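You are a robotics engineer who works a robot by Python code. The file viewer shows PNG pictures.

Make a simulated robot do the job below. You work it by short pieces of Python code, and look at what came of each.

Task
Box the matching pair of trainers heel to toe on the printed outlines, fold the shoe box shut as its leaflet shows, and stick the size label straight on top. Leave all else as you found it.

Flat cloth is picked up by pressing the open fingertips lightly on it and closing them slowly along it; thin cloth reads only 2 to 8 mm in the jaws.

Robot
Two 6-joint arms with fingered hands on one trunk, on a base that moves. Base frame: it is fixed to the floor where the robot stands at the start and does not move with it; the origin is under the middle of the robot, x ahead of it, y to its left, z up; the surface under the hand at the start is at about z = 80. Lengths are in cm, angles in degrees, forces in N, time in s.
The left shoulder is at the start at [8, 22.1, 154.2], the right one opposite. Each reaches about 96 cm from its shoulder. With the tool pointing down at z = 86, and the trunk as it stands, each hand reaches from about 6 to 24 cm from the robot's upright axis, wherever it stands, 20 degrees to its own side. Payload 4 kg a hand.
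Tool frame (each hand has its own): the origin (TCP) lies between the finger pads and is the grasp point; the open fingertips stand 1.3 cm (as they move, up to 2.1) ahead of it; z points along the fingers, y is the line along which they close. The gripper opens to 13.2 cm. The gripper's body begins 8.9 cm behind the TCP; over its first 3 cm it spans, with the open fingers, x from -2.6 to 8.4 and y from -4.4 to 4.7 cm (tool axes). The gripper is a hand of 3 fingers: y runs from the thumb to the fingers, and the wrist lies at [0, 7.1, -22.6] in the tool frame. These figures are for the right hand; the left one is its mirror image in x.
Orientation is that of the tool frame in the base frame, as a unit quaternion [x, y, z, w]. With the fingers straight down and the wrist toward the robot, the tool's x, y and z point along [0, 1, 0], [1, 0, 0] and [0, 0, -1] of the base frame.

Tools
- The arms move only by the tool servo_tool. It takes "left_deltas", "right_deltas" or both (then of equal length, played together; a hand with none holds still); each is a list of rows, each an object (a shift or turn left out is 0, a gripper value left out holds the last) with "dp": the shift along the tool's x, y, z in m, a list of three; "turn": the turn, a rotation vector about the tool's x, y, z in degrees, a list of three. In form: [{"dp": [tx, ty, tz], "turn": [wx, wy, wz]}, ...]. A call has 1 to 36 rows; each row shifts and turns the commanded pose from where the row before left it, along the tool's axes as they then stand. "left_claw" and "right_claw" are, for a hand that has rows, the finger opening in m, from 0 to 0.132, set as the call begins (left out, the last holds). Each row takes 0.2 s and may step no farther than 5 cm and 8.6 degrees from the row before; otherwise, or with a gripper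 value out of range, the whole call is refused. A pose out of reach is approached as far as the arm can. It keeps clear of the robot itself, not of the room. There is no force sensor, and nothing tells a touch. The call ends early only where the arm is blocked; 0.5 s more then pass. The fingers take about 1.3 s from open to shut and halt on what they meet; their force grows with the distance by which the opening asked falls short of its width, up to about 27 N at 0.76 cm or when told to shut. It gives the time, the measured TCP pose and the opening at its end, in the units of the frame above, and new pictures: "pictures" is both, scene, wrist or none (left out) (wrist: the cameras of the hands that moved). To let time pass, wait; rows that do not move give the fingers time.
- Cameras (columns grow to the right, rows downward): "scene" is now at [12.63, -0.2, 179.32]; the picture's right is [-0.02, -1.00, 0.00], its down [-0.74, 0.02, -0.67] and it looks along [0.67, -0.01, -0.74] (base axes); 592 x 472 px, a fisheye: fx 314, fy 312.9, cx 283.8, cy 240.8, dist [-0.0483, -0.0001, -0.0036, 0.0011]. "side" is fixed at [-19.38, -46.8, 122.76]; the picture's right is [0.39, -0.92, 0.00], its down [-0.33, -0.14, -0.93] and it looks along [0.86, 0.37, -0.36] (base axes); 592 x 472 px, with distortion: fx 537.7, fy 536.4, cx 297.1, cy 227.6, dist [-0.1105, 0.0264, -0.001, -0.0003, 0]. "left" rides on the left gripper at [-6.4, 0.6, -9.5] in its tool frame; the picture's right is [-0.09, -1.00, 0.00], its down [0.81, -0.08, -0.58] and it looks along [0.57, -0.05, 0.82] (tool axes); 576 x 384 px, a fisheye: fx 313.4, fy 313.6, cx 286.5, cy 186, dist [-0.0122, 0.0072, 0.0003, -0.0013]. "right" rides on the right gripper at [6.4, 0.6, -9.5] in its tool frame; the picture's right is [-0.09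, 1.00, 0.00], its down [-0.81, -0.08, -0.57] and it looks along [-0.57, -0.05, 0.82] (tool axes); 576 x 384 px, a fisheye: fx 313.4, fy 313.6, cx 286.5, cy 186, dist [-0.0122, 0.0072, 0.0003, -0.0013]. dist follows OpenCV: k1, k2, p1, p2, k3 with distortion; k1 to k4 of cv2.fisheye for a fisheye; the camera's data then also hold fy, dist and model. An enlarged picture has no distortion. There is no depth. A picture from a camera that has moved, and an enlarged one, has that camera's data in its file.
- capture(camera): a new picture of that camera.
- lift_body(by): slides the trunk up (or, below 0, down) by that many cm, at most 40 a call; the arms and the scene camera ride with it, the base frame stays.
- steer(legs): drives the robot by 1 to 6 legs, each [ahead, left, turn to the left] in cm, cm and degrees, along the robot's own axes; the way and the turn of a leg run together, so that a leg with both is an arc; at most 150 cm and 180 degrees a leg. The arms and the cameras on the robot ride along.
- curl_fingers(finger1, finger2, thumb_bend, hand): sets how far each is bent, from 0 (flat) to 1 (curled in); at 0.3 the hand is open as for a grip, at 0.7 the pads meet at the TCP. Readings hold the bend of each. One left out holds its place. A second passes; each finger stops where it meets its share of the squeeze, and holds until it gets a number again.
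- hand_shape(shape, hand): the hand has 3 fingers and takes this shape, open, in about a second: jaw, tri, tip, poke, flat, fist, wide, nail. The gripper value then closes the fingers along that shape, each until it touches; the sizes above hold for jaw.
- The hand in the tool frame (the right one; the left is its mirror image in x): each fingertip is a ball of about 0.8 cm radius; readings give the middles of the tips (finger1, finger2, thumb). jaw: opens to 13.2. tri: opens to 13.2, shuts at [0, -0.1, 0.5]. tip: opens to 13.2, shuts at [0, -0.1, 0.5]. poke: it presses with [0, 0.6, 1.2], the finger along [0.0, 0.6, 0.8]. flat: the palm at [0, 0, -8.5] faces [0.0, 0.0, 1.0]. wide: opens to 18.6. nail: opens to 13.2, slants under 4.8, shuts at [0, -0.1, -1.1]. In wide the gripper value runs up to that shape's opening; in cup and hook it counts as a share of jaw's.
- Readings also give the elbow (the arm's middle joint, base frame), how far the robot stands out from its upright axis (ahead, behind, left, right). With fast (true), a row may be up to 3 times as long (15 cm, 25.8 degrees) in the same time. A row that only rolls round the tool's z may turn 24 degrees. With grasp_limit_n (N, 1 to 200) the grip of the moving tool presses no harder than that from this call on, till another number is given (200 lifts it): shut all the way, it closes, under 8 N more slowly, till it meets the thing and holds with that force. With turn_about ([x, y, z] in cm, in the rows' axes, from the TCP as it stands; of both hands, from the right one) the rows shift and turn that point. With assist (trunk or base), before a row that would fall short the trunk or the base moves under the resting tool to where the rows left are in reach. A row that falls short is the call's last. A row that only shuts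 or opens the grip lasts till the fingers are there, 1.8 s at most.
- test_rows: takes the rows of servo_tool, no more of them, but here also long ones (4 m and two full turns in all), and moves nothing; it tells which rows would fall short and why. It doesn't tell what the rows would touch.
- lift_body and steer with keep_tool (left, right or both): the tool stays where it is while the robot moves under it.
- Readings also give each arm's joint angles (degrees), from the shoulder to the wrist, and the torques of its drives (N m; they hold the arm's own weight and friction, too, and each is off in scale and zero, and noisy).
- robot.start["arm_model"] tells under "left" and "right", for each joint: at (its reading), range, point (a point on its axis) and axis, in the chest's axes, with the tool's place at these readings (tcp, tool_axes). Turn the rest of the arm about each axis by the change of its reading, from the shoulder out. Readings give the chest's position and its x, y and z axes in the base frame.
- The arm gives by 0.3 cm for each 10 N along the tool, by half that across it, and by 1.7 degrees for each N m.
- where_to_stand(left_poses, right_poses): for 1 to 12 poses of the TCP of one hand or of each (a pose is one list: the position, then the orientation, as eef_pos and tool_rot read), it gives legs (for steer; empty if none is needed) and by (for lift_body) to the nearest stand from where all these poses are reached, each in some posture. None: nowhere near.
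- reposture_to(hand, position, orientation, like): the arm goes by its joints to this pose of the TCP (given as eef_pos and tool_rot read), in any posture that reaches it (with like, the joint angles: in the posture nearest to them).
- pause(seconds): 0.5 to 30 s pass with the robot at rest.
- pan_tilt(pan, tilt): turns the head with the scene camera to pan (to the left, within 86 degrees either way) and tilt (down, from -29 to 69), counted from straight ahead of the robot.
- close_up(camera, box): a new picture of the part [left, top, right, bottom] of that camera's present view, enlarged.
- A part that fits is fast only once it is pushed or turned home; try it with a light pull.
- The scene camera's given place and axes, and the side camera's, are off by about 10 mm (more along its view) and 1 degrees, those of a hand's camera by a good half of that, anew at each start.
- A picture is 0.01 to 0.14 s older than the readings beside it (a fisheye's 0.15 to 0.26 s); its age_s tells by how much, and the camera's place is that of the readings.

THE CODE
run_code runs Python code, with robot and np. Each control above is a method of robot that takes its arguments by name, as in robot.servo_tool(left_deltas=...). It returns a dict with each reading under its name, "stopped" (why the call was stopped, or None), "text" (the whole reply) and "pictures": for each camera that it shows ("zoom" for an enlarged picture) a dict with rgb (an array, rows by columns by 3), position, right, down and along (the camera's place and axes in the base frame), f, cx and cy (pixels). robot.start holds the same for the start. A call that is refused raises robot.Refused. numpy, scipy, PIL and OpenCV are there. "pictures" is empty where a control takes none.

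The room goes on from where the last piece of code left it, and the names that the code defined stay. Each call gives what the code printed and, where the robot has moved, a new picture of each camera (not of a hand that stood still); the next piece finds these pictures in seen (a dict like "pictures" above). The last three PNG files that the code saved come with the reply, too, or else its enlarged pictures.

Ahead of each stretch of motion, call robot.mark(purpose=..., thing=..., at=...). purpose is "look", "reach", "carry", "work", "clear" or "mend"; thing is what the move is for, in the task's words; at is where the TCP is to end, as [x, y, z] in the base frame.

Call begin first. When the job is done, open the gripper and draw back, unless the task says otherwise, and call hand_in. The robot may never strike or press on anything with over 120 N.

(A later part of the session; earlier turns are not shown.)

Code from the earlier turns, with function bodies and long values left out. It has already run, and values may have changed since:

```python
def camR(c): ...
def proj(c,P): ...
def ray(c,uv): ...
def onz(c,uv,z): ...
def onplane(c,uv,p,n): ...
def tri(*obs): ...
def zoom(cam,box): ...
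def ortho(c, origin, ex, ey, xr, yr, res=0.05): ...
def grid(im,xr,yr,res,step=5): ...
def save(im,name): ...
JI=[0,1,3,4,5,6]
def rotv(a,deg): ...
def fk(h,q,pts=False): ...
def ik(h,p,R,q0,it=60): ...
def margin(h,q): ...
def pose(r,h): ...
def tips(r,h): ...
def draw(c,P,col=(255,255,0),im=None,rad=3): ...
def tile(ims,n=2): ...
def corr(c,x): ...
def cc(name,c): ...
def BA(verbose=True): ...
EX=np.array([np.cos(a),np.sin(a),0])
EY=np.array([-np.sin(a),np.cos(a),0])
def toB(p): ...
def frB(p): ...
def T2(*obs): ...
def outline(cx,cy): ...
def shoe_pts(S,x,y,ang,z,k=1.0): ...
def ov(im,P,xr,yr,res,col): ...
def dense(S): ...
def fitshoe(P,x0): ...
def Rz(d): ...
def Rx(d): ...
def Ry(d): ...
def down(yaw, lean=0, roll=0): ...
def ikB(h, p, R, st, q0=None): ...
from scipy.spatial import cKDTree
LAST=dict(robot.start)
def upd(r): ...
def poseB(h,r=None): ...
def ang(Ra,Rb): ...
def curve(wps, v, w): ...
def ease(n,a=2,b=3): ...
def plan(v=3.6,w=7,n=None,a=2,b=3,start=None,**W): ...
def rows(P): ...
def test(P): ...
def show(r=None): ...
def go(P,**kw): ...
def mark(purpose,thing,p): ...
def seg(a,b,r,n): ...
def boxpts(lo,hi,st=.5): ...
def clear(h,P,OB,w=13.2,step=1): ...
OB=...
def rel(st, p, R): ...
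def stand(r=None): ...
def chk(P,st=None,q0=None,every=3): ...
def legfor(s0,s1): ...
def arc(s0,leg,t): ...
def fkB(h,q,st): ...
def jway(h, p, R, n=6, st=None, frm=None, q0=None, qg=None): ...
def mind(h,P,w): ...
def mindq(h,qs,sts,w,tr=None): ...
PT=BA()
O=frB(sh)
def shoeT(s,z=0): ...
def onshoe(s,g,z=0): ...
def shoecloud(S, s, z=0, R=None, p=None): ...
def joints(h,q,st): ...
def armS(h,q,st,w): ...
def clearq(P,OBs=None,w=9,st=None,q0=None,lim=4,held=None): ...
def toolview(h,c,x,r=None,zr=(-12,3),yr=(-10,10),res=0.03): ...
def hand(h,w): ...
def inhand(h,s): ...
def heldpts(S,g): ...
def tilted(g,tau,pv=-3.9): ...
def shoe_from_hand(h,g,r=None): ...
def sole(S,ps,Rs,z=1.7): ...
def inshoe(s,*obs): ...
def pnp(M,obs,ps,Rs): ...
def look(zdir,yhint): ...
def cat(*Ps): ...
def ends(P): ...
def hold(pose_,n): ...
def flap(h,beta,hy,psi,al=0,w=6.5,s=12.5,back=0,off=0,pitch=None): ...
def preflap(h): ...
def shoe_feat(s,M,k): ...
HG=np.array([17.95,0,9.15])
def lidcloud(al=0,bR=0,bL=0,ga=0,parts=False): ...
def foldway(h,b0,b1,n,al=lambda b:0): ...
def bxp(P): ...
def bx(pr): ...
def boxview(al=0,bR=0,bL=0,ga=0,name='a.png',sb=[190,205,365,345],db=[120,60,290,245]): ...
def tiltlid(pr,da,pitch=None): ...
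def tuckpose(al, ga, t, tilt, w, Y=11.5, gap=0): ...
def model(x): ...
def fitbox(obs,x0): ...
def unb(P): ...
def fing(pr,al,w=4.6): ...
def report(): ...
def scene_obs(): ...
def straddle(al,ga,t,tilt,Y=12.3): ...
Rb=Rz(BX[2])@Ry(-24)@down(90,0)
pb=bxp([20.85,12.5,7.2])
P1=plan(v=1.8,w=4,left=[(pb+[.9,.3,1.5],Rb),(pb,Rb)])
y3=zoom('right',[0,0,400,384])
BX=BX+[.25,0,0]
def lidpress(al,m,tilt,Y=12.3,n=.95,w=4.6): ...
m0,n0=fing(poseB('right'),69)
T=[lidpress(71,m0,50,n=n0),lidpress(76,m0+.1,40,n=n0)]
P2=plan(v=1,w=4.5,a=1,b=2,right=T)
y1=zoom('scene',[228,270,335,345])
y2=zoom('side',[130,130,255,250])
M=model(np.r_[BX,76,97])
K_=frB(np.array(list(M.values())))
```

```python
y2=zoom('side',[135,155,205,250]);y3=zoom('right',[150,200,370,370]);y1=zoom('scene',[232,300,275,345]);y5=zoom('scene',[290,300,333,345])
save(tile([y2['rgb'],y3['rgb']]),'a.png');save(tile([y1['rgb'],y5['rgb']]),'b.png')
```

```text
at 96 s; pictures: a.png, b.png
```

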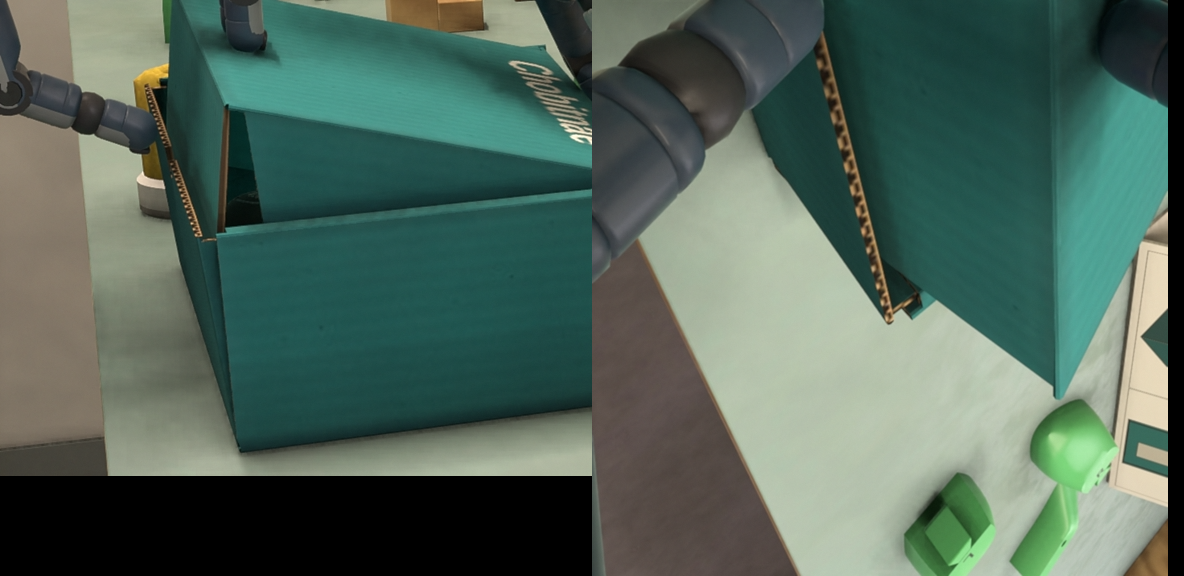

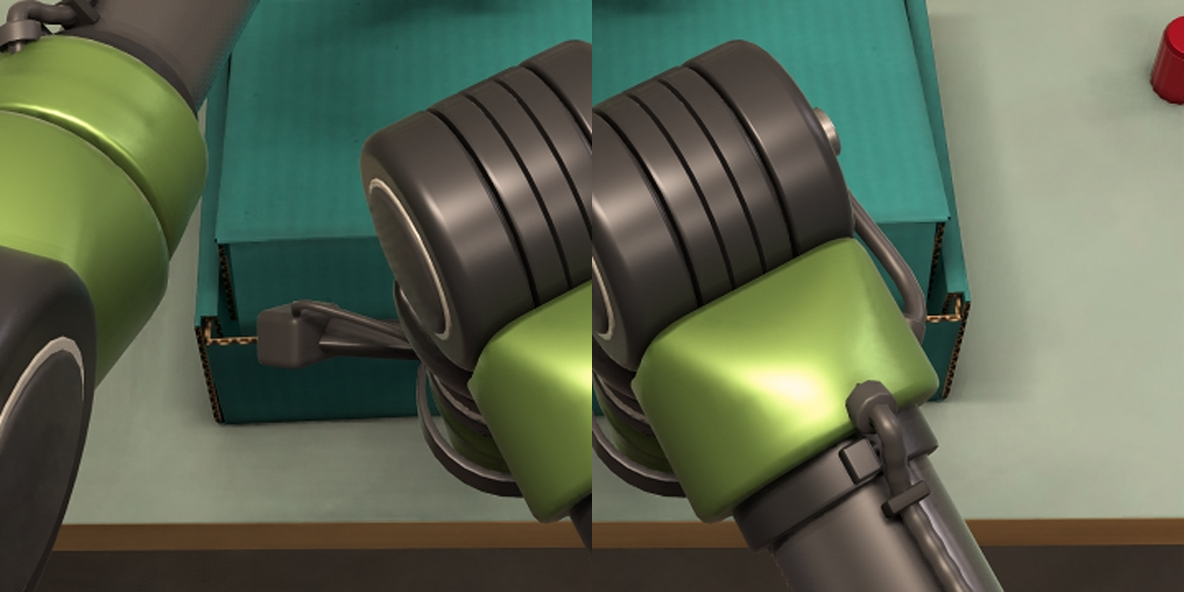

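```python
T=[lidpress(82,1.8,39,n=.85),lidpress(87,2.5,38,n=.85),lidpress(90,3.1,37,n=.85)]
for pr in T: print(unb(pr[0]+pr[1]@[0,-3.2,.4]),unb(pr[0]+pr[1]@[0,3.1,.5]))
P2=plan(v=.7,w=3,a=1,b=3,right=T);chk(P2,every=0)
mark('work','shoe box lid',T[-1][0])
r=go(P2);print(unb(toB(tips(LAST,'right'))))
y1=zoom('scene',[228,270,335,345]);y2=zoom('side',[130,140,255,250])
M=model(np.r_[BX,90,90]);K_=frB(np.array(list(M.values())))
save(tile([draw(cc('scene',y1),K_),draw(cc('side',y2),K_)]),'a.png')
```

```text
[-2.66 12.3   8.32] [ 2.3  12.3  12.21]
[-2.23 12.3   7.  ] [ 2.8 12.3 10.8]
[-1.76 12.3   6.29] [ 3.33 12.3  10.  ]
right min margin 10.9 at 0, max err 0.01, max step 1.5 end [ -28.    9.   88.    2. -101.   26.]
left p [21.24 11.98  7.17] y [-0.04  1.    0.  ] z [ 0.41  0.02 -0.91] w 1.98 q [-15.  42.   0.  32.  44. -48.  76.]
right p [ 0.95 11.17  8.45] y [0.8  0.03 0.6 ] z [ 0.6   0.03 -0.8 ] w 4.54 q [ -28.    9.    0.   89.    1. -101.   26.]
t 98.3 stopped None chest [-53.87  12.06  66.15]
right err [ 0.06  0.12 -0.08] 0.24
[[ 3.4  13.56  9.98]
 [ 3.42 11.25  9.88]
 [-1.75 12.46  6.17]]
at 98 s; pictures: scene, right, side, a.png
```

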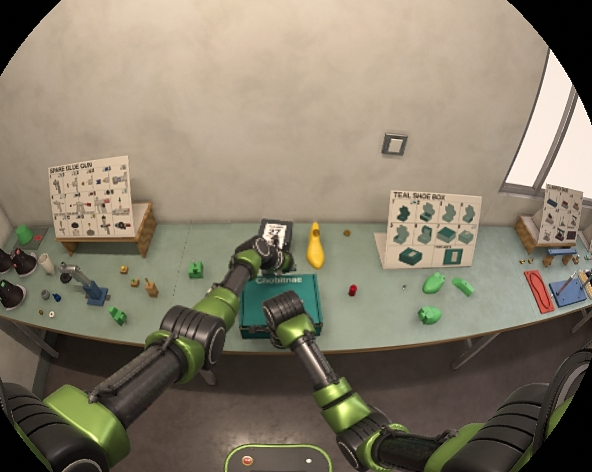

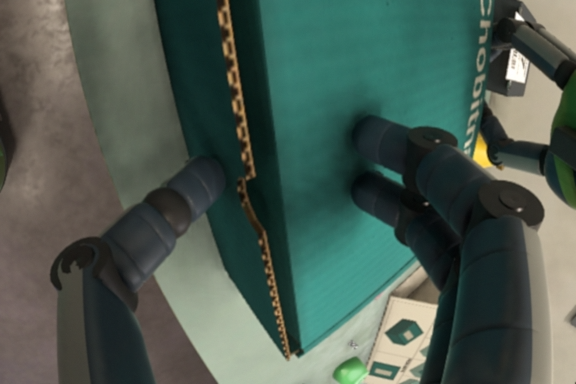

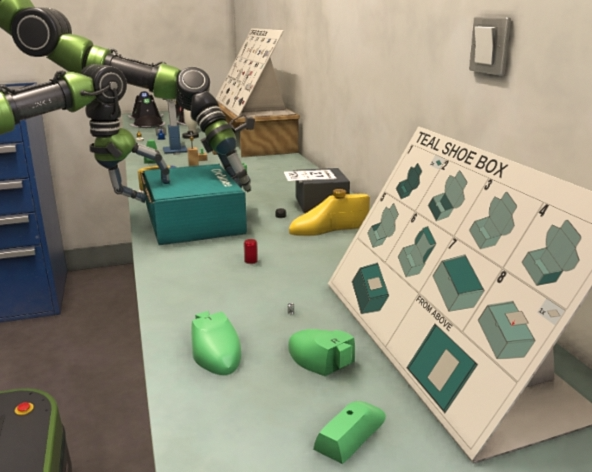

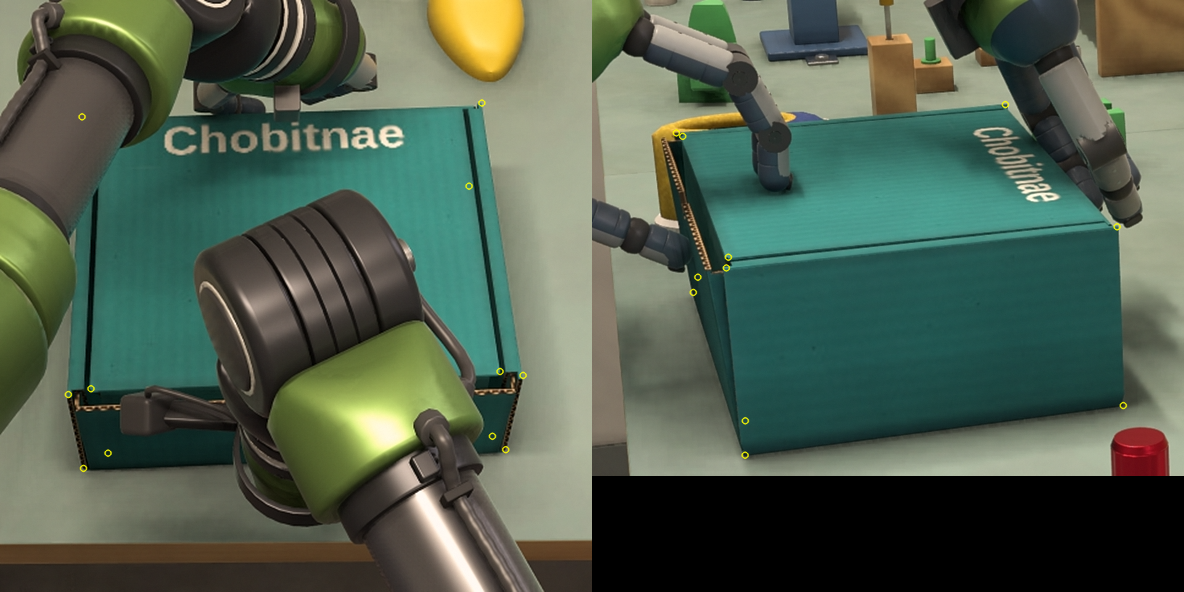

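```python
a1,A1=poseB('right');g=(a1+Rz(BX[2])@[1.15,0,.05],A1)
P2=plan(n=5,a=1,b=2,right=[g])
mark('work','shoe box front wall',g[0])
r=go(P2);print(unb(toB(tips(LAST,'right'))))
y1=zoom('scene',[228,270,335,345]);y2=zoom('side',[130,140,255,250])
save(tile([draw(cc('scene',y1),K_),draw(cc('side',y2),K_)]),'a.png')
y3=zoom('right',[170,150,400,384]);save(y3['rgb'],'b.png')
```

```text
left p [21.14 11.97  7.27] y [-0.04  1.    0.  ] z [ 0.4   0.02 -0.91] w 1.98 q [-15.  42.   0.  32.  44. -49.  76.]
right p [ 1.98 11.28  8.33] y [0.8  0.03 0.59] z [ 0.59  0.03 -0.81] w 4.72 q [ -27.   11.    0.   87.    2. -101.   25.]
t 99.9 stopped None chest [-53.87  12.07  66.15]
right err [-0.12  0.06 -0.17] 0.54
[[ 4.45 13.63  9.83]
 [ 4.47 11.32  9.74]
 [-0.87 12.55  6.01]]
at 100 s; pictures: scene, right, side, a.png, b.png
```

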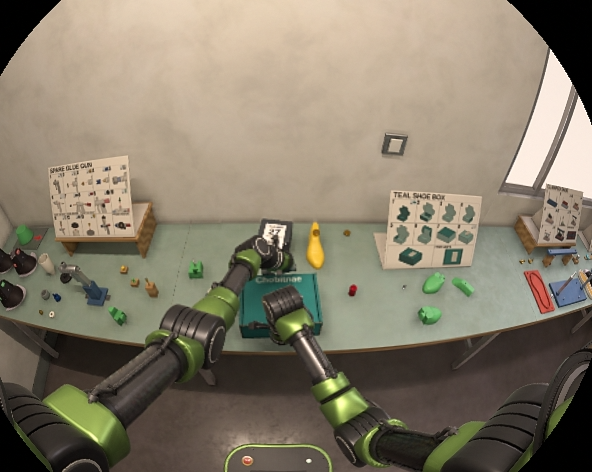

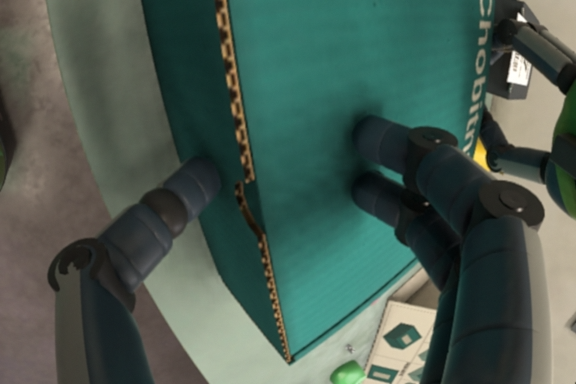

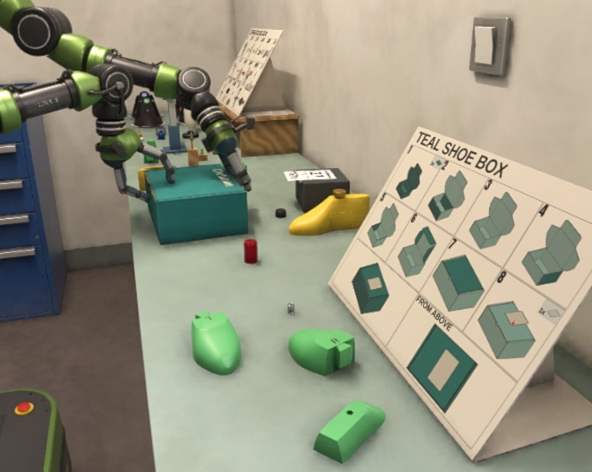

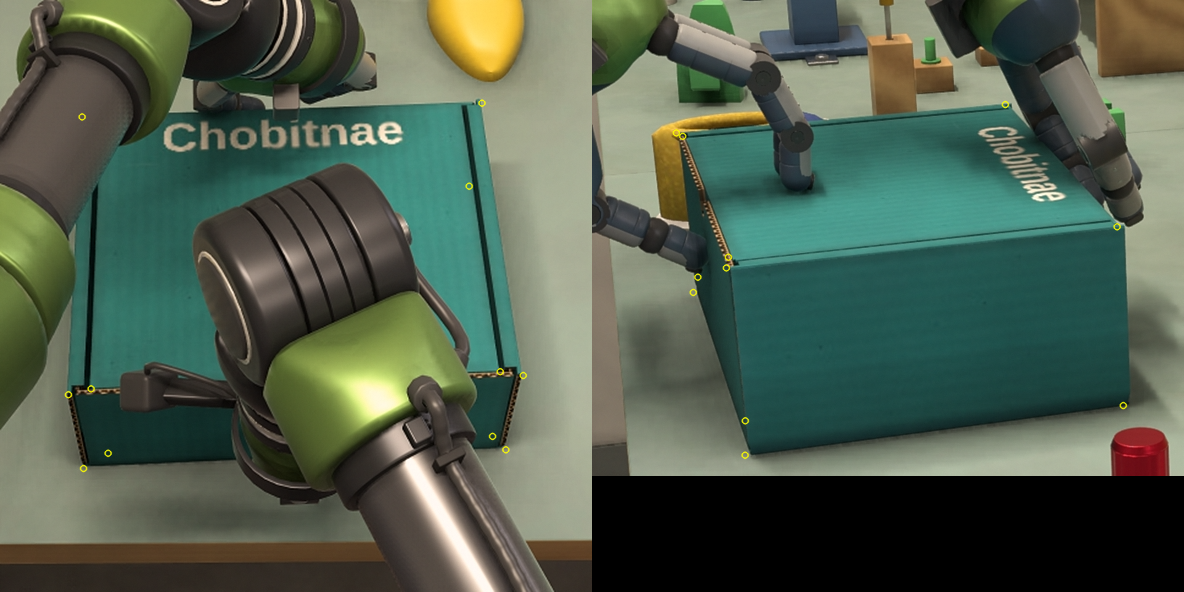

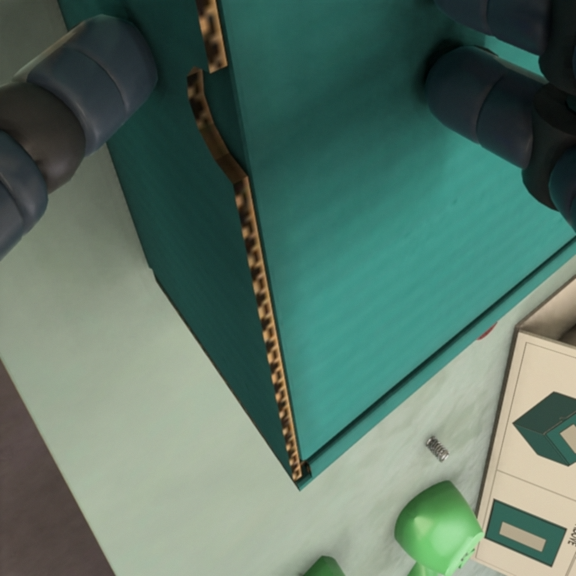

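```python
BX=BX+[.25,0,0]
a1,A1=poseB('right');a2,A2=poseB('left')
Rlab=down(-8.9,-60)
P=plan(v=3,w=6,right=[(a1+[-1.0,0,1.2],A1),(a1+[-1.6,.5,6],Ry(-8)@A1),((4,14.5,18.5),Rlab)],
  left=[(a2+[.6,0,1],A2),(a2+[-.5,2,6.5],A2),((10,24,17.5),Ry(-28)@down(85)),((-1,30,18),Ry(-28)@down(80))])
OBn=scene_obs();OBn['lid']=bxp(lidcloud(90,90,90,90))
chk(P);clearq(P,OBn,w={'left':1,'right':4.6})
r=robot.test_rows(**{h+'_deltas':rows(P[h]) for h in P});print(len(P['right']),r['text'][:200])
if 'every row is in reach' in r['text']:
    mark('clear','shoe box',P['right'][-1][0])
    go(P)
    y1=zoom('scene',[228,270,335,345]);y2=zoom('side',[130,140,255,250])
    M=model(np.r_[BX,90,90]);K_=frB(np.array(list(M.values())))
    save(tile([draw(cc('scene',y1),K_),draw(cc('side',y2),K_)]),'a.png')
```

```text
right min margin 11.0 at 4, max err 0.00, max step 3.4 end [-38.   9.  97. -14. -92.  45.]
[[-27, 11, 85, 2, -100, 25], [-28, 9, 91, 2, -104, 26], [-31, 6, 100, -2, -103, 28], [-33, 6, 102, -6, -100, 32], [-36, 7, 100, -11, -95, 40], [-38, 9, 97, -14, -92, 45]]
left min margin 19.9 at 15, max err 0.01, max step 12.7 end [  4.  -1. 114.  41. -95.  76.]
[[-15, 44, 27, 45, -47, 74], [-14, 37, 49, 38, -59, 85], [-10, 26, 73, 37, -72, 88], [-4, 14, 94, 39, -83, 83], [1, 4, 108, 40, -92, 78], [4, -1, 114, 41, -95, 76]]
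  clear right walls {'finger': (2.6, 2), 'thumb': (0.0, 0)}
  clear right lid {'finger': (-0.2, 0), 'thumb': (0.3, 0)}
  clear left walls {'finger': (-0.5, 0), 'thumb': (0.6, 0)}
  clear left lid {'finger': (-0.2, 0), 'thumb': (0.8, 0)}
  arms apart (0.7, 'thumb', 'cam', 14)
16 every row is in reach
left fingertips at the last pose, as now bent (base frame): [[84.2, 39.6, 98.4], [83.1, 41.4, 97.3], [80.5, 38.6, 97.6]]
right fingertips at the last pose, as now bent (base fram
left p [-0.99 30.   17.87] y [0.15 0.99 0.08] z [ 0.47  0.   -0.88] w 1.98 q [  4.  -2.   0. 115.  41. -95.  76.]
right p [ 4.15 14.39 18.46] y [ 0.49 -0.07  0.87] z [ 0.86 -0.14 -0.49] w 4.54 q [-38.   9.   0.  98. -15. -93.  45.]
t 103.6 stopped None chest [-54.03  12.22  65.94]
right err [ 0.15 -0.11 -0.04] 0.71
left err [ 0.01 -0.   -0.13] 0.43
at 104 s; pictures: scene, right, left, side, a.png
```

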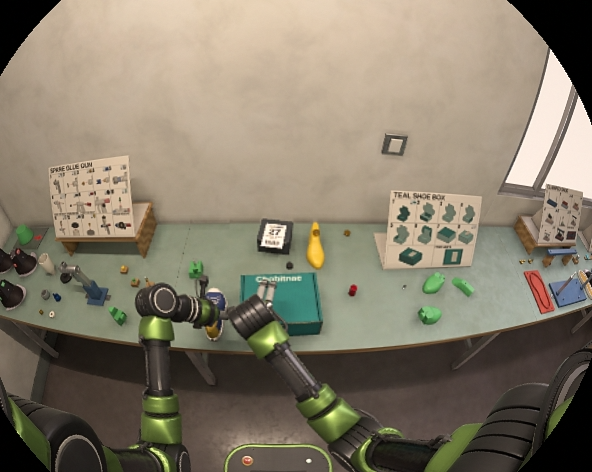

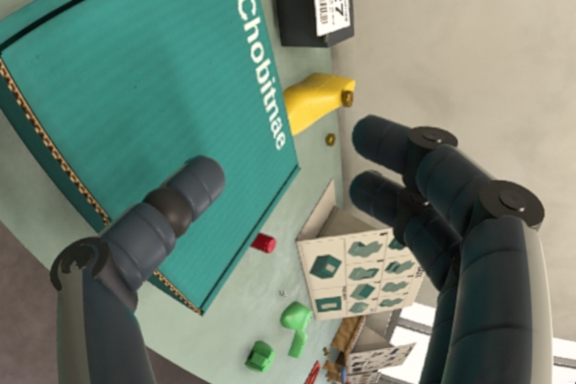

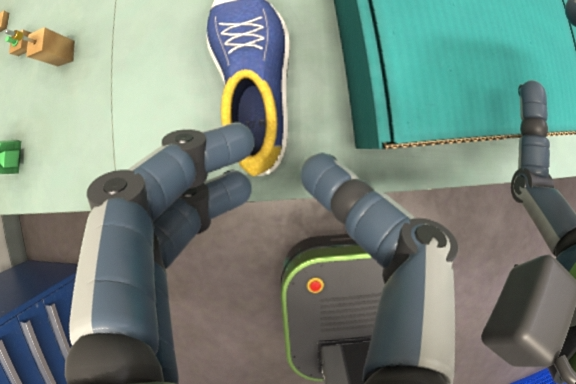

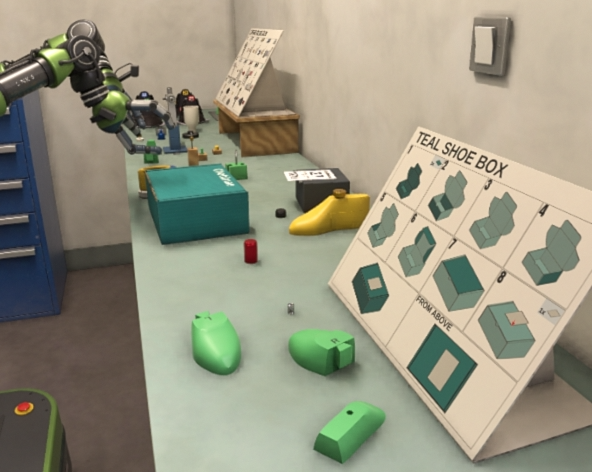

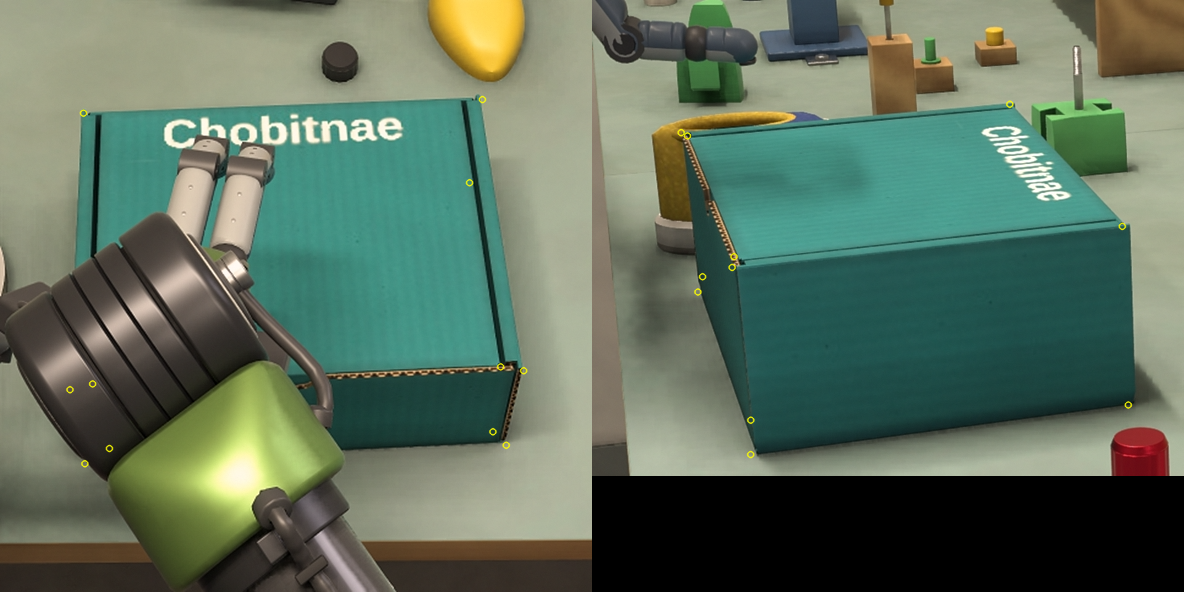

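```python
st=stand();print(st)
for X in(-40,-38,-36):
    print(X,[ (np.round(ikB('right',p,R,(X,12.2,0,146.3),np.array([-30,30,0,60,0,-60,30.]))[0][JI]).tolist()) for p,R in(((32.9,14.2,7.5),Rlab),((5,9.5,12.5),down(2.5,-70)))])
leg=legfor(st[:3],(-37.5,12.2,0));print(leg)
mark('reach','size label',poseB('right')[0]+[17.3,0,0])
r=upd(robot.steer(legs=[leg]));show();print(stand())
l1=zoom('scene',[245,250,305,305]);l2=zoom('side',[275,158,355,215]);l3=zoom('right',[120,0,380,150])
LB=np.array([PT[k] for k in('labFL','labFR','labBR','labBL')])
save(tile([draw(cc('scene',l1),LB),draw(cc('side',l2),LB)]),'a.png');save(draw(cc('right',l3),LB),'b.png')
```

```text
(np.float64(-54.7227308157824), np.float64(12.214039117117242), np.float64(0.26081602400094817), 146.24)
-40 [[-29.0, 32.0, 44.0, -13.0, -61.0, 42.0], [-46.0, -19.0, 111.0, -21.0, -71.0, 47.0]]
-38 [[-30.0, 28.0, 52.0, -13.0, -64.0, 43.0], [-50.0, -21.0, 112.0, -22.0, -72.0, 50.0]]
-36 [[-31.0, 24.0, 58.0, -13.0, -67.0, 43.0], [-53.0, -23.0, 114.0, -24.0, -73.0, 54.0]]
[17.222669121840287, -0.05323887523162339, -0.26081602400094817]
left p [16.29 29.84 17.78] y [0.15 0.98 0.08] z [ 0.47 -0.   -0.88] w 1.98 q [  4.  -2.   0. 115.  41. -95.  76.]
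right p [21.34 14.28 18.41] y [ 0.49 -0.07  0.87] z [ 0.86 -0.14 -0.5 ] w 4.54 q [-38.   9.   0.  98. -15. -93.  45.]
t 105.7 stopped None chest [-36.69  12.19  66.1 ]
(np.float64(-37.379614399624984), np.float64(12.184549066668882), np.float64(0.0904862765324355), 146.4)
at 106 s; pictures: scene, right, left, side, a.png, b.png
```

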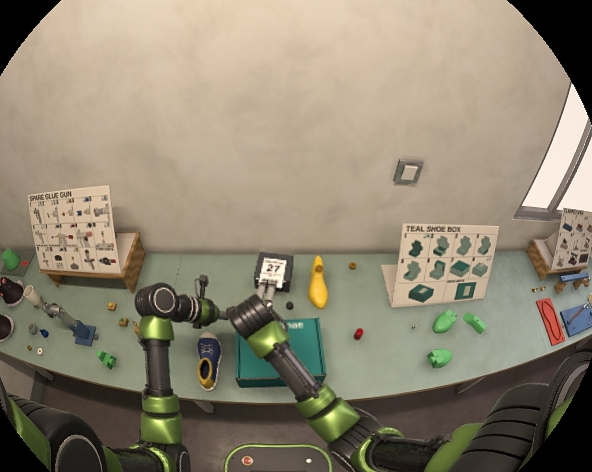

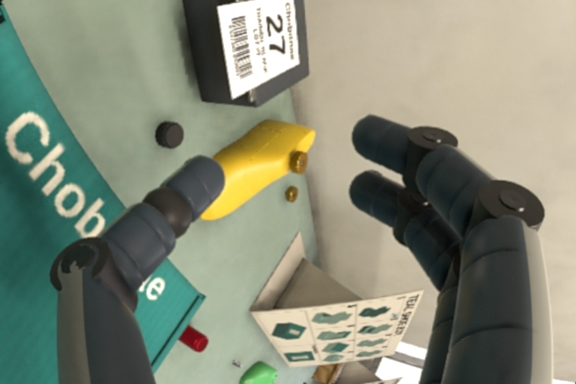

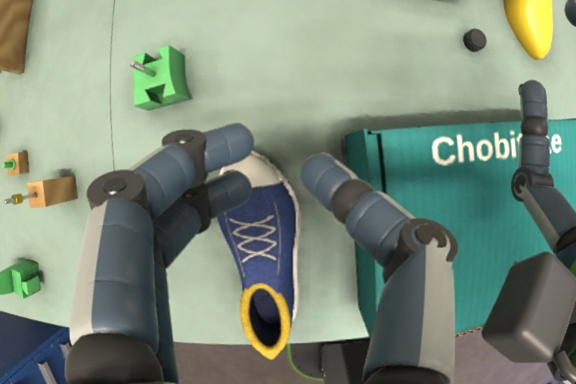

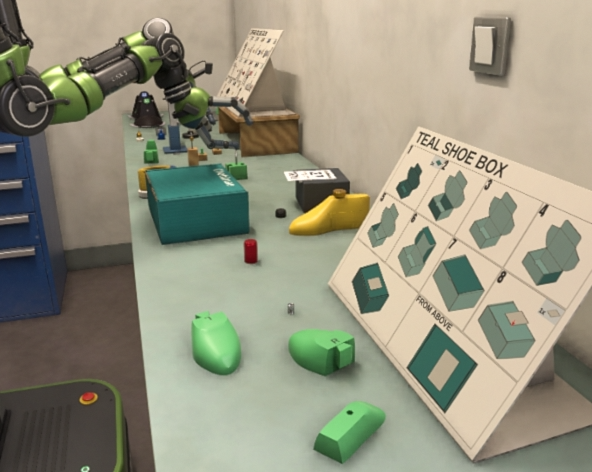

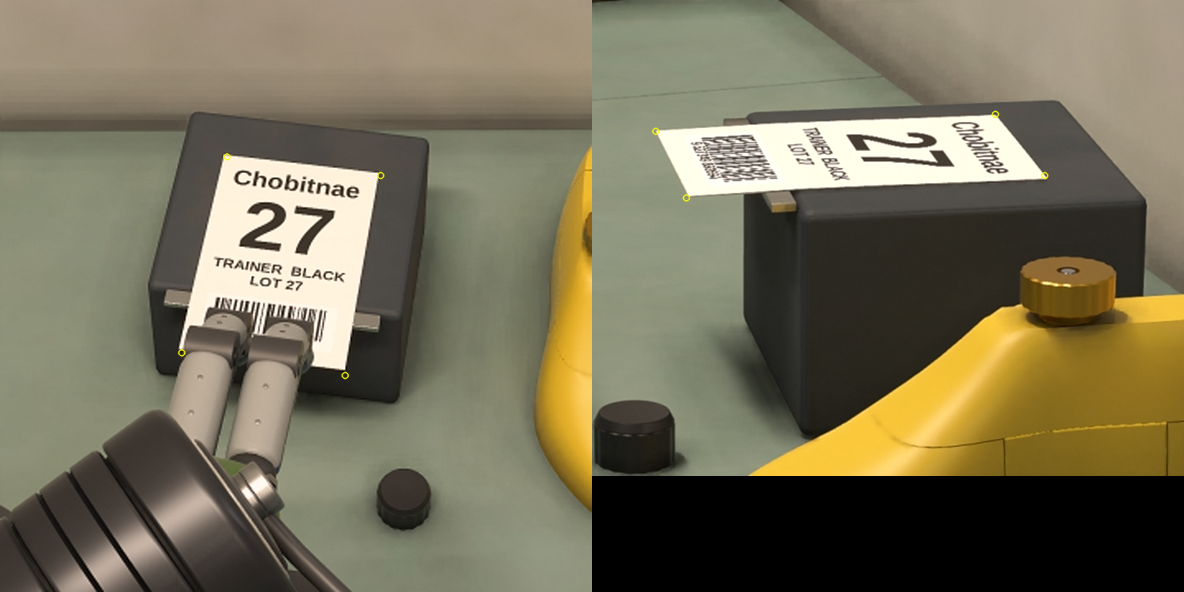

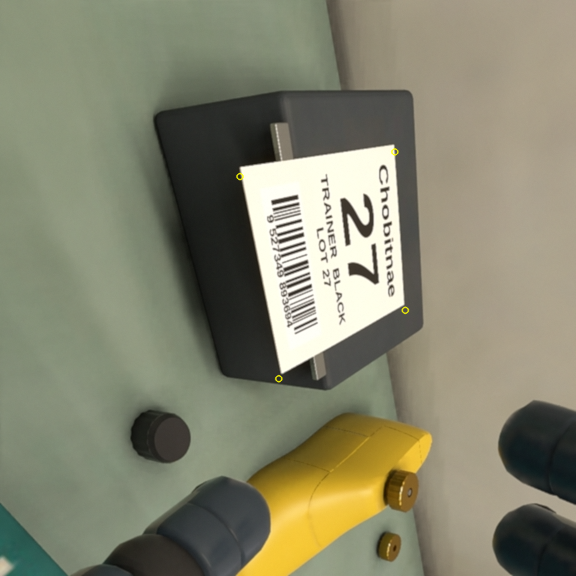

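```python
Lc={}
Lc['FL']=T2(('side',l2,(65,130)),('right',l3,(240,167)),('scene',l1,(180,347)))
Lc['FR']=T2(('side',l2,(96,196)),('right',l3,(280,373)),('scene',l1,(345,369)))
Lc['BR']=T2(('side',l2,(455,178)),('right',l3,(404,305)),('scene',l1,(378,173)))
Lc['BL']=T2(('side',l2,(403,114)),('right',l3,(394,145)),('scene',l1,(225,155)))
bar=T2(('side',l2,(180,206)),('right',l3,(316,379)),('scene',l1,(379,327)))
for k in Lc: print(k,Lc[k])
print('bar front right',bar)
Lc={k:v[0] for k,v in Lc.items()}
ax=(Lc['BR']+Lc['BL']-Lc['FR']-Lc['FL'])/2;LLEN=np.linalg.norm(ax);ax/=LLEN;LYAW=np.degrees(np.arctan2(ax[1],ax[0]));LF=(Lc['FL']+Lc['FR'])/2
print(LLEN,np.linalg.norm(Lc['FL']-Lc['FR']),LYAW,ax,LF,'overhang',(bar[0]-LF)@ax)
OBn['dispenser']=LF*[1,1,0]+np.vstack([boxpts((3.7,-5.3,0),(14.2,5.3,7.2),.3),boxpts((2.9,-4.7,6.9),(3.7,4.7,7.2),.2)])@Rz(LYAW).T
OBn['cap']=boxpts((27.5,7.7,0),(29.8,10,1.6))
BX=BX+[.2,0,0];OBn['walls']=bxp(OB['walls']);OBn['lid']=bxp(lidcloud(90,90,90,90))
for th in(24,27,30):
    Rl=down(LYAW,-(90-th));c=LF+ax*1.9;p=c-Rl[:,2]*.45
    for w in(3,0):
        nm,C,rad=hand('right',w);S=p+C@Rl.T
        print(th,w,{k:round(float((cKDTree(OBn[k]).query(S)[0]-rad).min()),2) for k in('walls','lid','dispenser','cap')},'thumb tip from edge',round((p+Rl@[0,-w/2-.9,.4]-LF)@ax,2),'finger',round((p+Rl@[0,w/2+.8,.5]-LF)@ax,2))
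```

```text
FL (array([32.64, 18.22,  7.36]), array([0.08, 0.08, 0.13]))
FR (array([31.48, 10.8 ,  7.29]), array([0.1 , 0.08, 0.13]))
BR (array([42.67,  9.08,  7.38]), array([0.04, 0.04, 0.05]))
BL (array([43.76, 16.51,  7.43]), array([0.04, 0.08, 0.09]))
bar front right (array([33.75,  9.25,  7.23]), array([0.13, 0.08, 0.16]))
11.288249558705084 7.509139245169462 -8.725772789445204 [ 0.99 -0.15  0.01] [32.06 14.51  7.32] overhang 2.464760274999926
24 3 {'walls': 0.79, 'lid': 0.99, 'dispenser': 1.42, 'cap': 5.0} thumb tip from edge 0.86 finger 2.9
24 0 {'walls': 0.79, 'lid': 0.99, 'dispenser': 0.26, 'cap': 5.44} thumb tip from edge 1.48 finger 2.28
27 3 {'walls': 1.35, 'lid': 1.54, 'dispenser': 1.37, 'cap': 5.11} thumb tip from edge 0.75 finger 3.0
27 0 {'walls': 1.35, 'lid': 1.54, 'dispenser': 0.22, 'cap': 5.66} thumb tip from edge 1.44 finger 2.31
30 3 {'walls': 1.93, 'lid': 2.12, 'dispenser': 1.31, 'cap': 5.23} thumb tip from edge 0.64 finger 3.11
30 0 {'walls': 1.93, 'lid': 2.12, 'dispenser': 0.18, 'cap': 5.89} thumb tip from edge 1.4 finger 2.35
at 106 s; pictures: none, as the robot has not moved
```

```python
TH=26;Rl=down(LYAW,-(90-TH));pl=LF+ax*1.55-Rl[:,2]*.45
a2,A2=poseB('left')
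P=plan(v=2.6,w=5,right=[(pl-Rl[:,2]*5+[0,0,1.5],Rl),(pl-Rl[:,2]*2.2,Rl),(pl,Rl)],left=[(a2+[-1,4.5,0],A2)])
OBn['label']=np.array([Lc['FL']+(Lc['FR']-Lc['FL'])*s+ax*t for s in np.linspace(0,1,25) for t in np.linspace(0,11.3,45)])
chk(P,every=0);clearq(P,OBn,w={'left':2,'right':3})
r=robot.test_rows(**{h+'_deltas':rows(P[h]) for h in P});print(len(P['right']),r['text'][:200])
if 'every row is in reach' in r['text']:
    mark('reach','size label',pl)
    go(P,right_claw=0.03);print(toB(tips(LAST,'right')))
    l2=zoom('side',[225,135,355,225]);l3=zoom('right',[130,40,430,260]);tp=tips(LAST,'right')
    save(tile([draw(cc('side',l2),tp),draw(cc('right',l3),frB(np.array(list(Lc.values()))))]),'a.png')
```

```text
right min margin 22.7 at 0, max err 0.01, max step 7.4 end [-31.  26.  52. -17. -61.  45.]
left min margin 15.9 at 9, max err 0.01, max step 1.1 end [ 11.  -2. 114.  43. -99.  71.]
  clear right dispenser {'finger': (1.4, 9), 'thumb': (2.1, 9)}
  clear right walls {'thumb': (1.3, 4), 'body': (0.5, 7)}
  clear right bench {'thumb': (4.0, 9)}
  clear right lid {'thumb': (1.5, 4), 'body': (0.6, 7)}
  clear right label {'thumb': (1.0, 7), 'finger': (1.2, 9)}
  arms apart (0.6, 'thumb', 'cam', 1)
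10 every row is in reach
left fingertips at the last pose, as now bent (base frame): [[98.1, 30.3, 98.4], [97.0, 32.1, 97.3], [94.4, 29.2, 97.7]]
right fingertips at the last pose, as now bent (base fram
left p [15.01 34.43 17.86] y [0.15 0.99 0.08] z [ 0.48 -0.   -0.88] w 1.98 q [  12.   -2.    0.  116.   43. -100.   71.]
right p [33.12 14.21  7.66] y [ 0.43 -0.07  0.9 ] z [ 0.89 -0.14 -0.44] w 2.82 q [-31.  25.   0.  55. -17. -62.  46.]
t 108.0 stopped None chest [-36.76  12.24  65.93]
right err [-0.07 -0.12  0.13] 0.31
left err [-0.28  0.09  0.08] 0.24
[[34.75 15.2   9.54]
 [34.44 12.82  9.43]
 [32.51 14.34  5.32]]
at 108 s; pictures: scene, right, left, side, a.png
```

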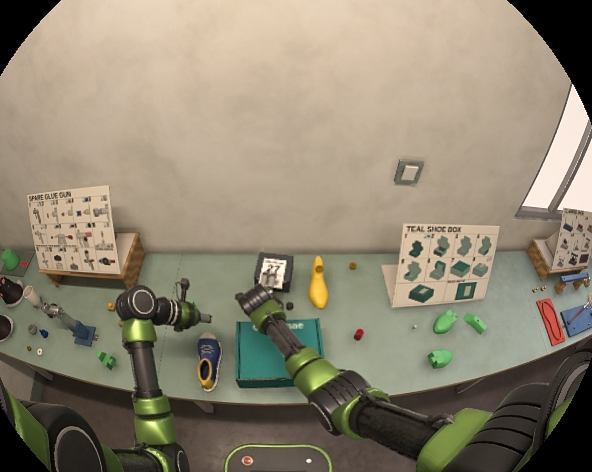

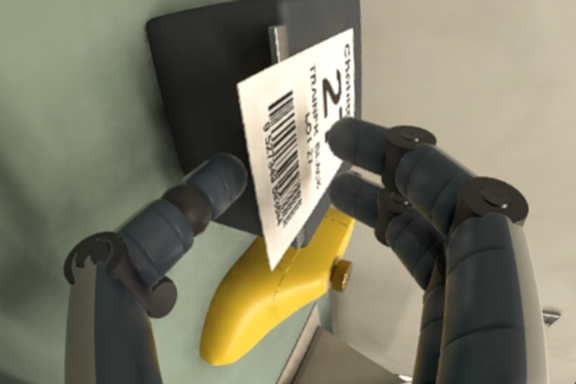

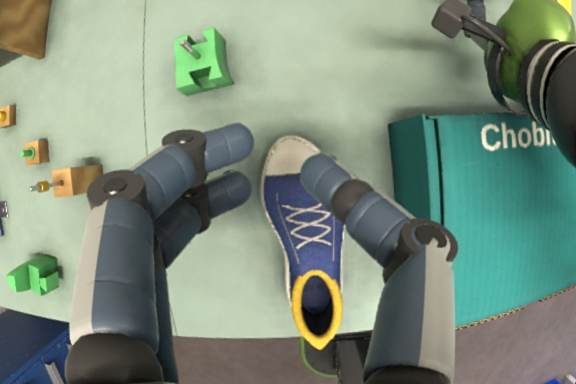

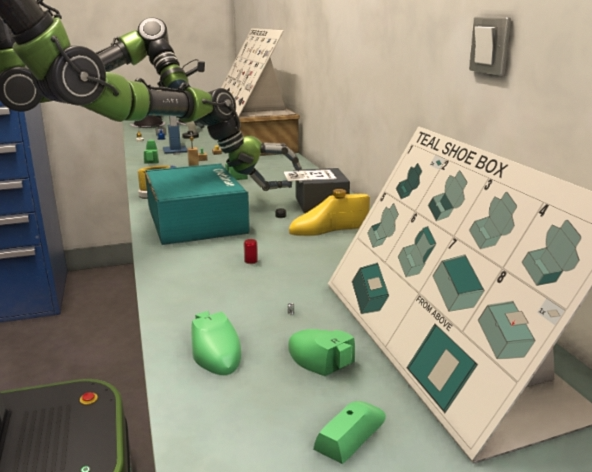

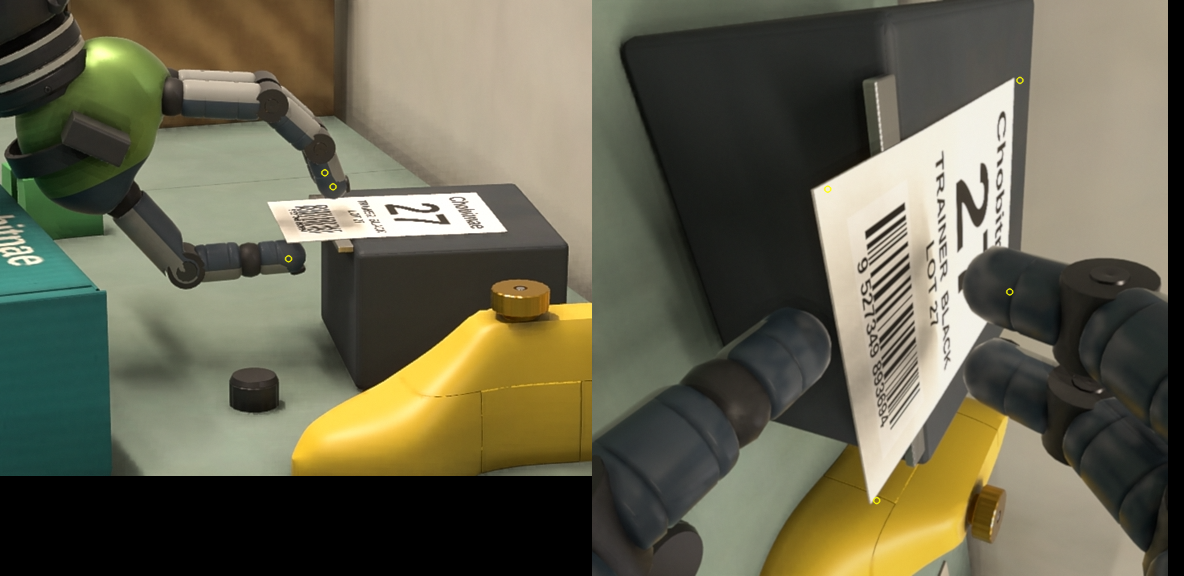

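```python
a1,A1=poseB('right');g=(a1+[.05,.1,-.28],A1)
P={'right':[(a1,A1)]+[g]*5}
mark('reach','size label',g[0])
r=go(P,right_claw=0.0,grasp_limit_n=9);print(r['right_fingertips'],toB(tips(LAST,'right')))
l2=zoom('side',[255,145,355,215]);l3=zoom('right',[130,0,430,290]);tp=tips(LAST,'right')
save(tile([draw(cc('side',l2),tp),l3['rgb']]),'a.png')
```

```text
left p [15.03 34.42 17.85] y [0.15 0.98 0.08] z [ 0.47  0.   -0.88] w 1.98 q [ 12.  -2.   0. 116.  43. -99.  71.]
right p [33.19 14.3   7.5 ] y [ 0.43 -0.07  0.9 ] z [ 0.89 -0.14 -0.44] w 0.03 q [-31.  26.   0.  54. -18. -61.  46.]
t 109.6 stopped None chest [-36.77  12.24  65.93]
right err [ 0.02 -0.02  0.12] 0.0
[[1.25, 0.9, 0.53], [-1.18, 0.76, 0.56], [0.02, -0.85, 0.43]] [[34.25 15.4   8.07]
 [33.84 13.    7.94]
 [33.21 14.31  6.55]]
at 110 s; pictures: scene, right, side, a.png
```

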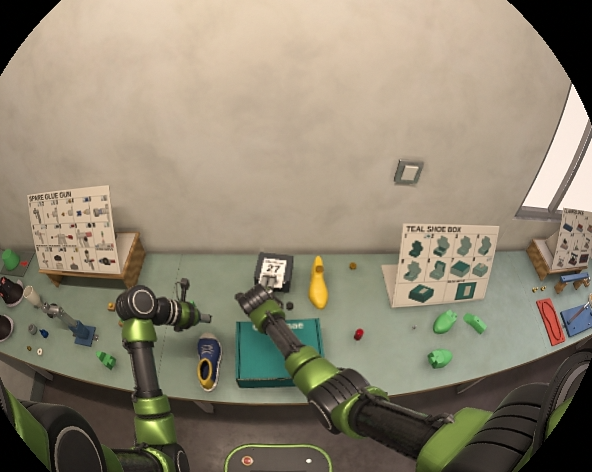

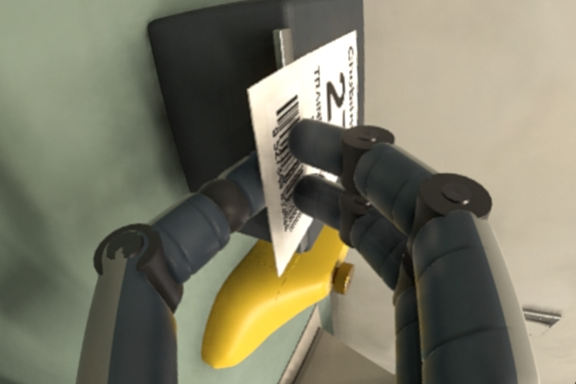

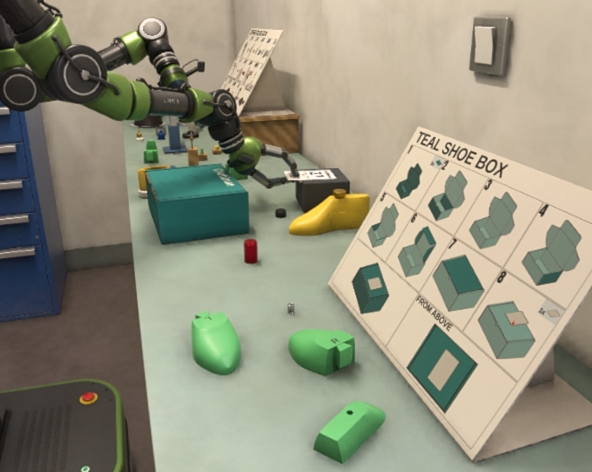

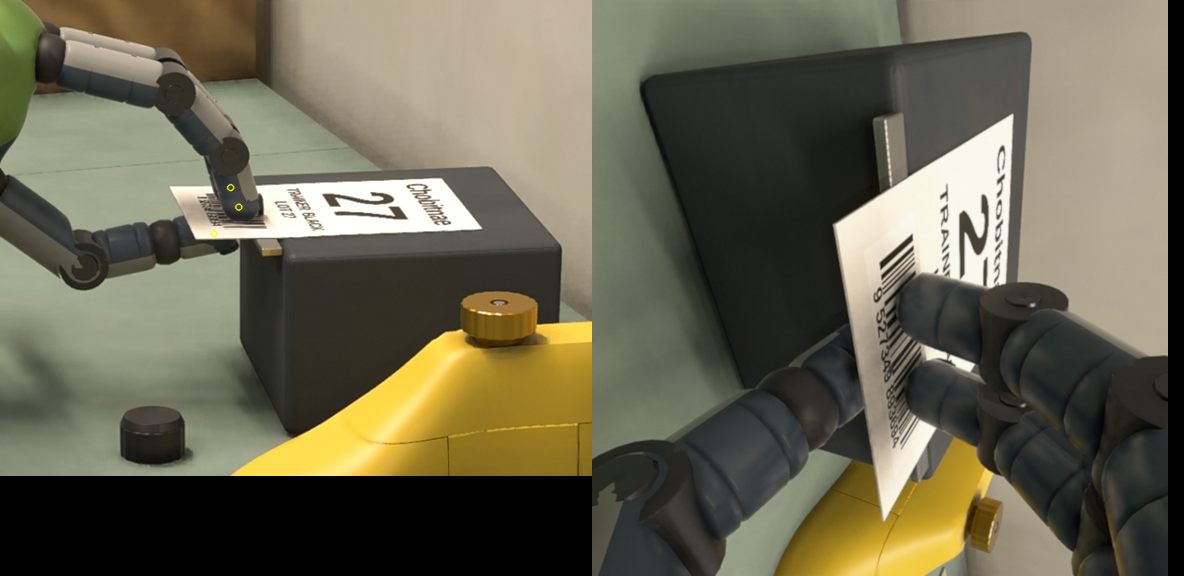

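```python
a1,A1=poseB('right')
P=plan(v=1.2,w=3,a=3,b=2,right=[(a1+ax*.1+[0,0,2],A1),(a1+ax*.2+[0,0,4.5],A1),(a1-ax*2+[0,0,9.5],down(LYAW+3,-68))])
chk(P,every=0)
mark('carry','size label',P['right'][-1][0])
r=go(P);print(r['right_fingertips'])
l2=zoom('side',[245,100,375,215]);l3=zoom('right',[130,0,430,320]);tp=tips(LAST,'right')
save(tile([draw(cc('side',l2),tp),l3['rgb']]),'a.png')
```

```text
right min margin 40.2 at 11, max err 0.01, max step 3.6 end [-32.  18.  79. -17. -75.  39.]
left p [15.02 34.42 17.86] y [0.15 0.98 0.08] z [ 0.48 -0.   -0.88] w 1.98 q [ 12.  -2.   0. 116.  43. -99.  71.]
right p [31.26 14.66 16.86] y [ 0.37 -0.04  0.93] z [ 0.92 -0.09 -0.37] w 0.01 q [-32.  18.   0.  79. -17. -75.  39.]
t 112.3 stopped None chest [-36.78  12.23  65.93]
right err [ 0.05  0.06 -0.13] 0.27
[[1.2, 0.7, 0.4], [-1.21, 0.57, 0.44], [-0.02, -0.62, 0.34]]
at 112 s; pictures: scene, right, side, a.png
```

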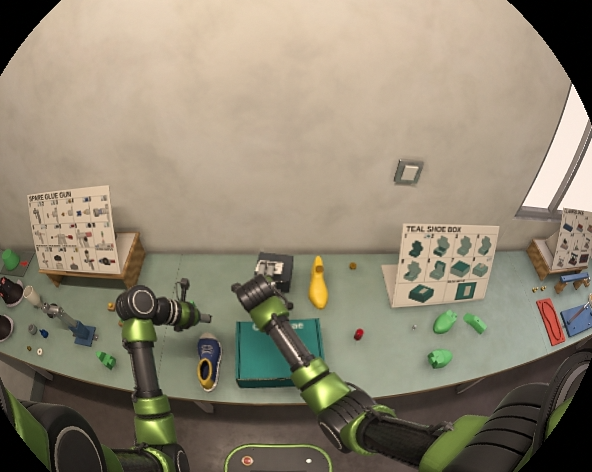

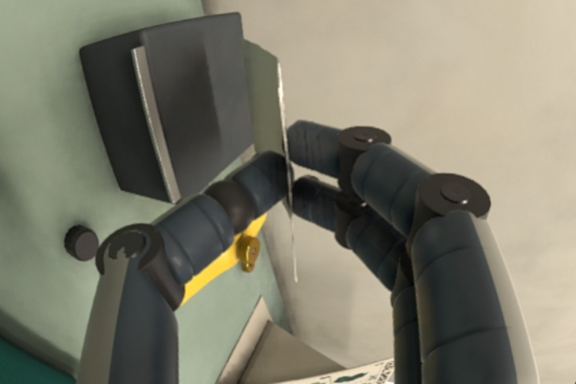

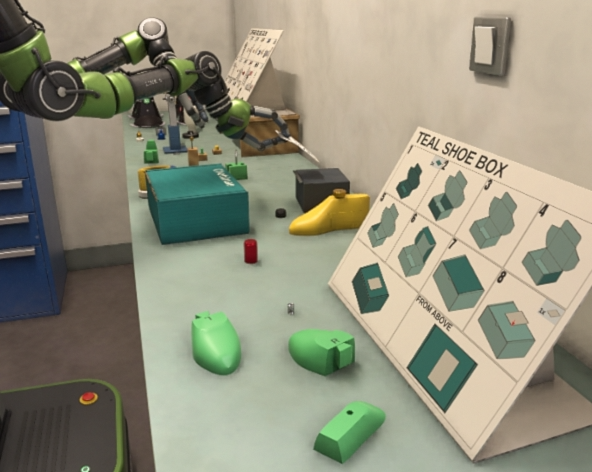

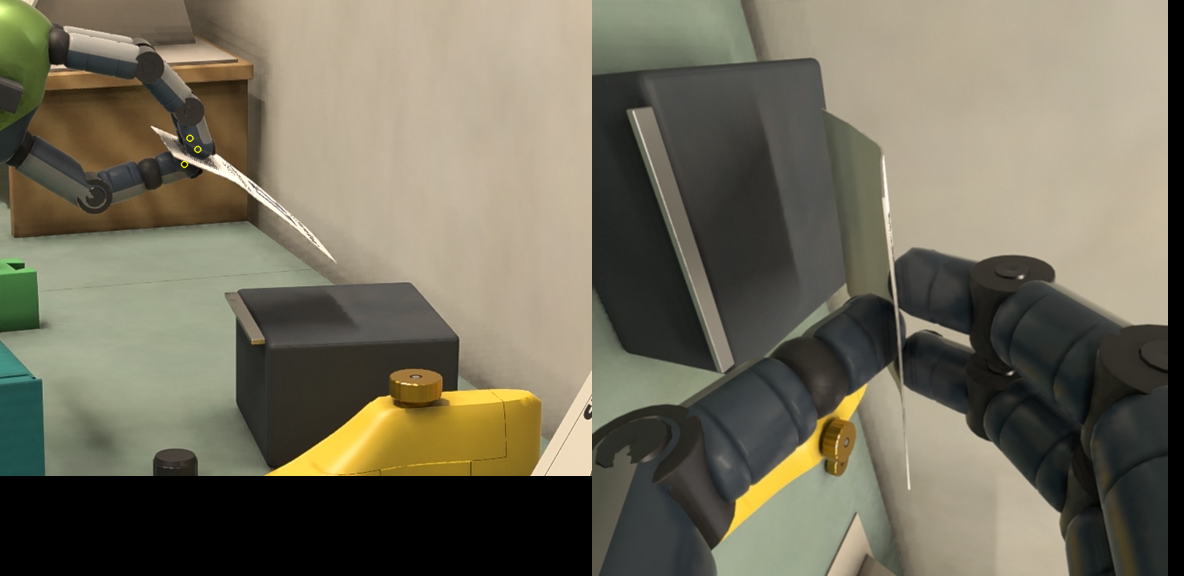

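```python
m1=zoom('scene',[240,245,305,305]);m2=zoom('side',[270,125,330,175]);m3=zoom('right',[200,20,340,300]);m4=zoom('left',[400,0,576,120]);m5=zoom('scene',[228,310,335,395])
save(tile([m1['rgb'],m2['rgb']]),'a.png');save(tile([m3['rgb'],m4['rgb']]),'b.png')
xr=(-3,22);yr=(-4,27)
save(grid(ortho(cc('scene',m5),O+[0,0,9.2],EX,EY,xr,yr,0.035),xr,yr,0.035,2),'c.png')
```

```text
at 112 s; pictures: a.png, b.png, c.png
```

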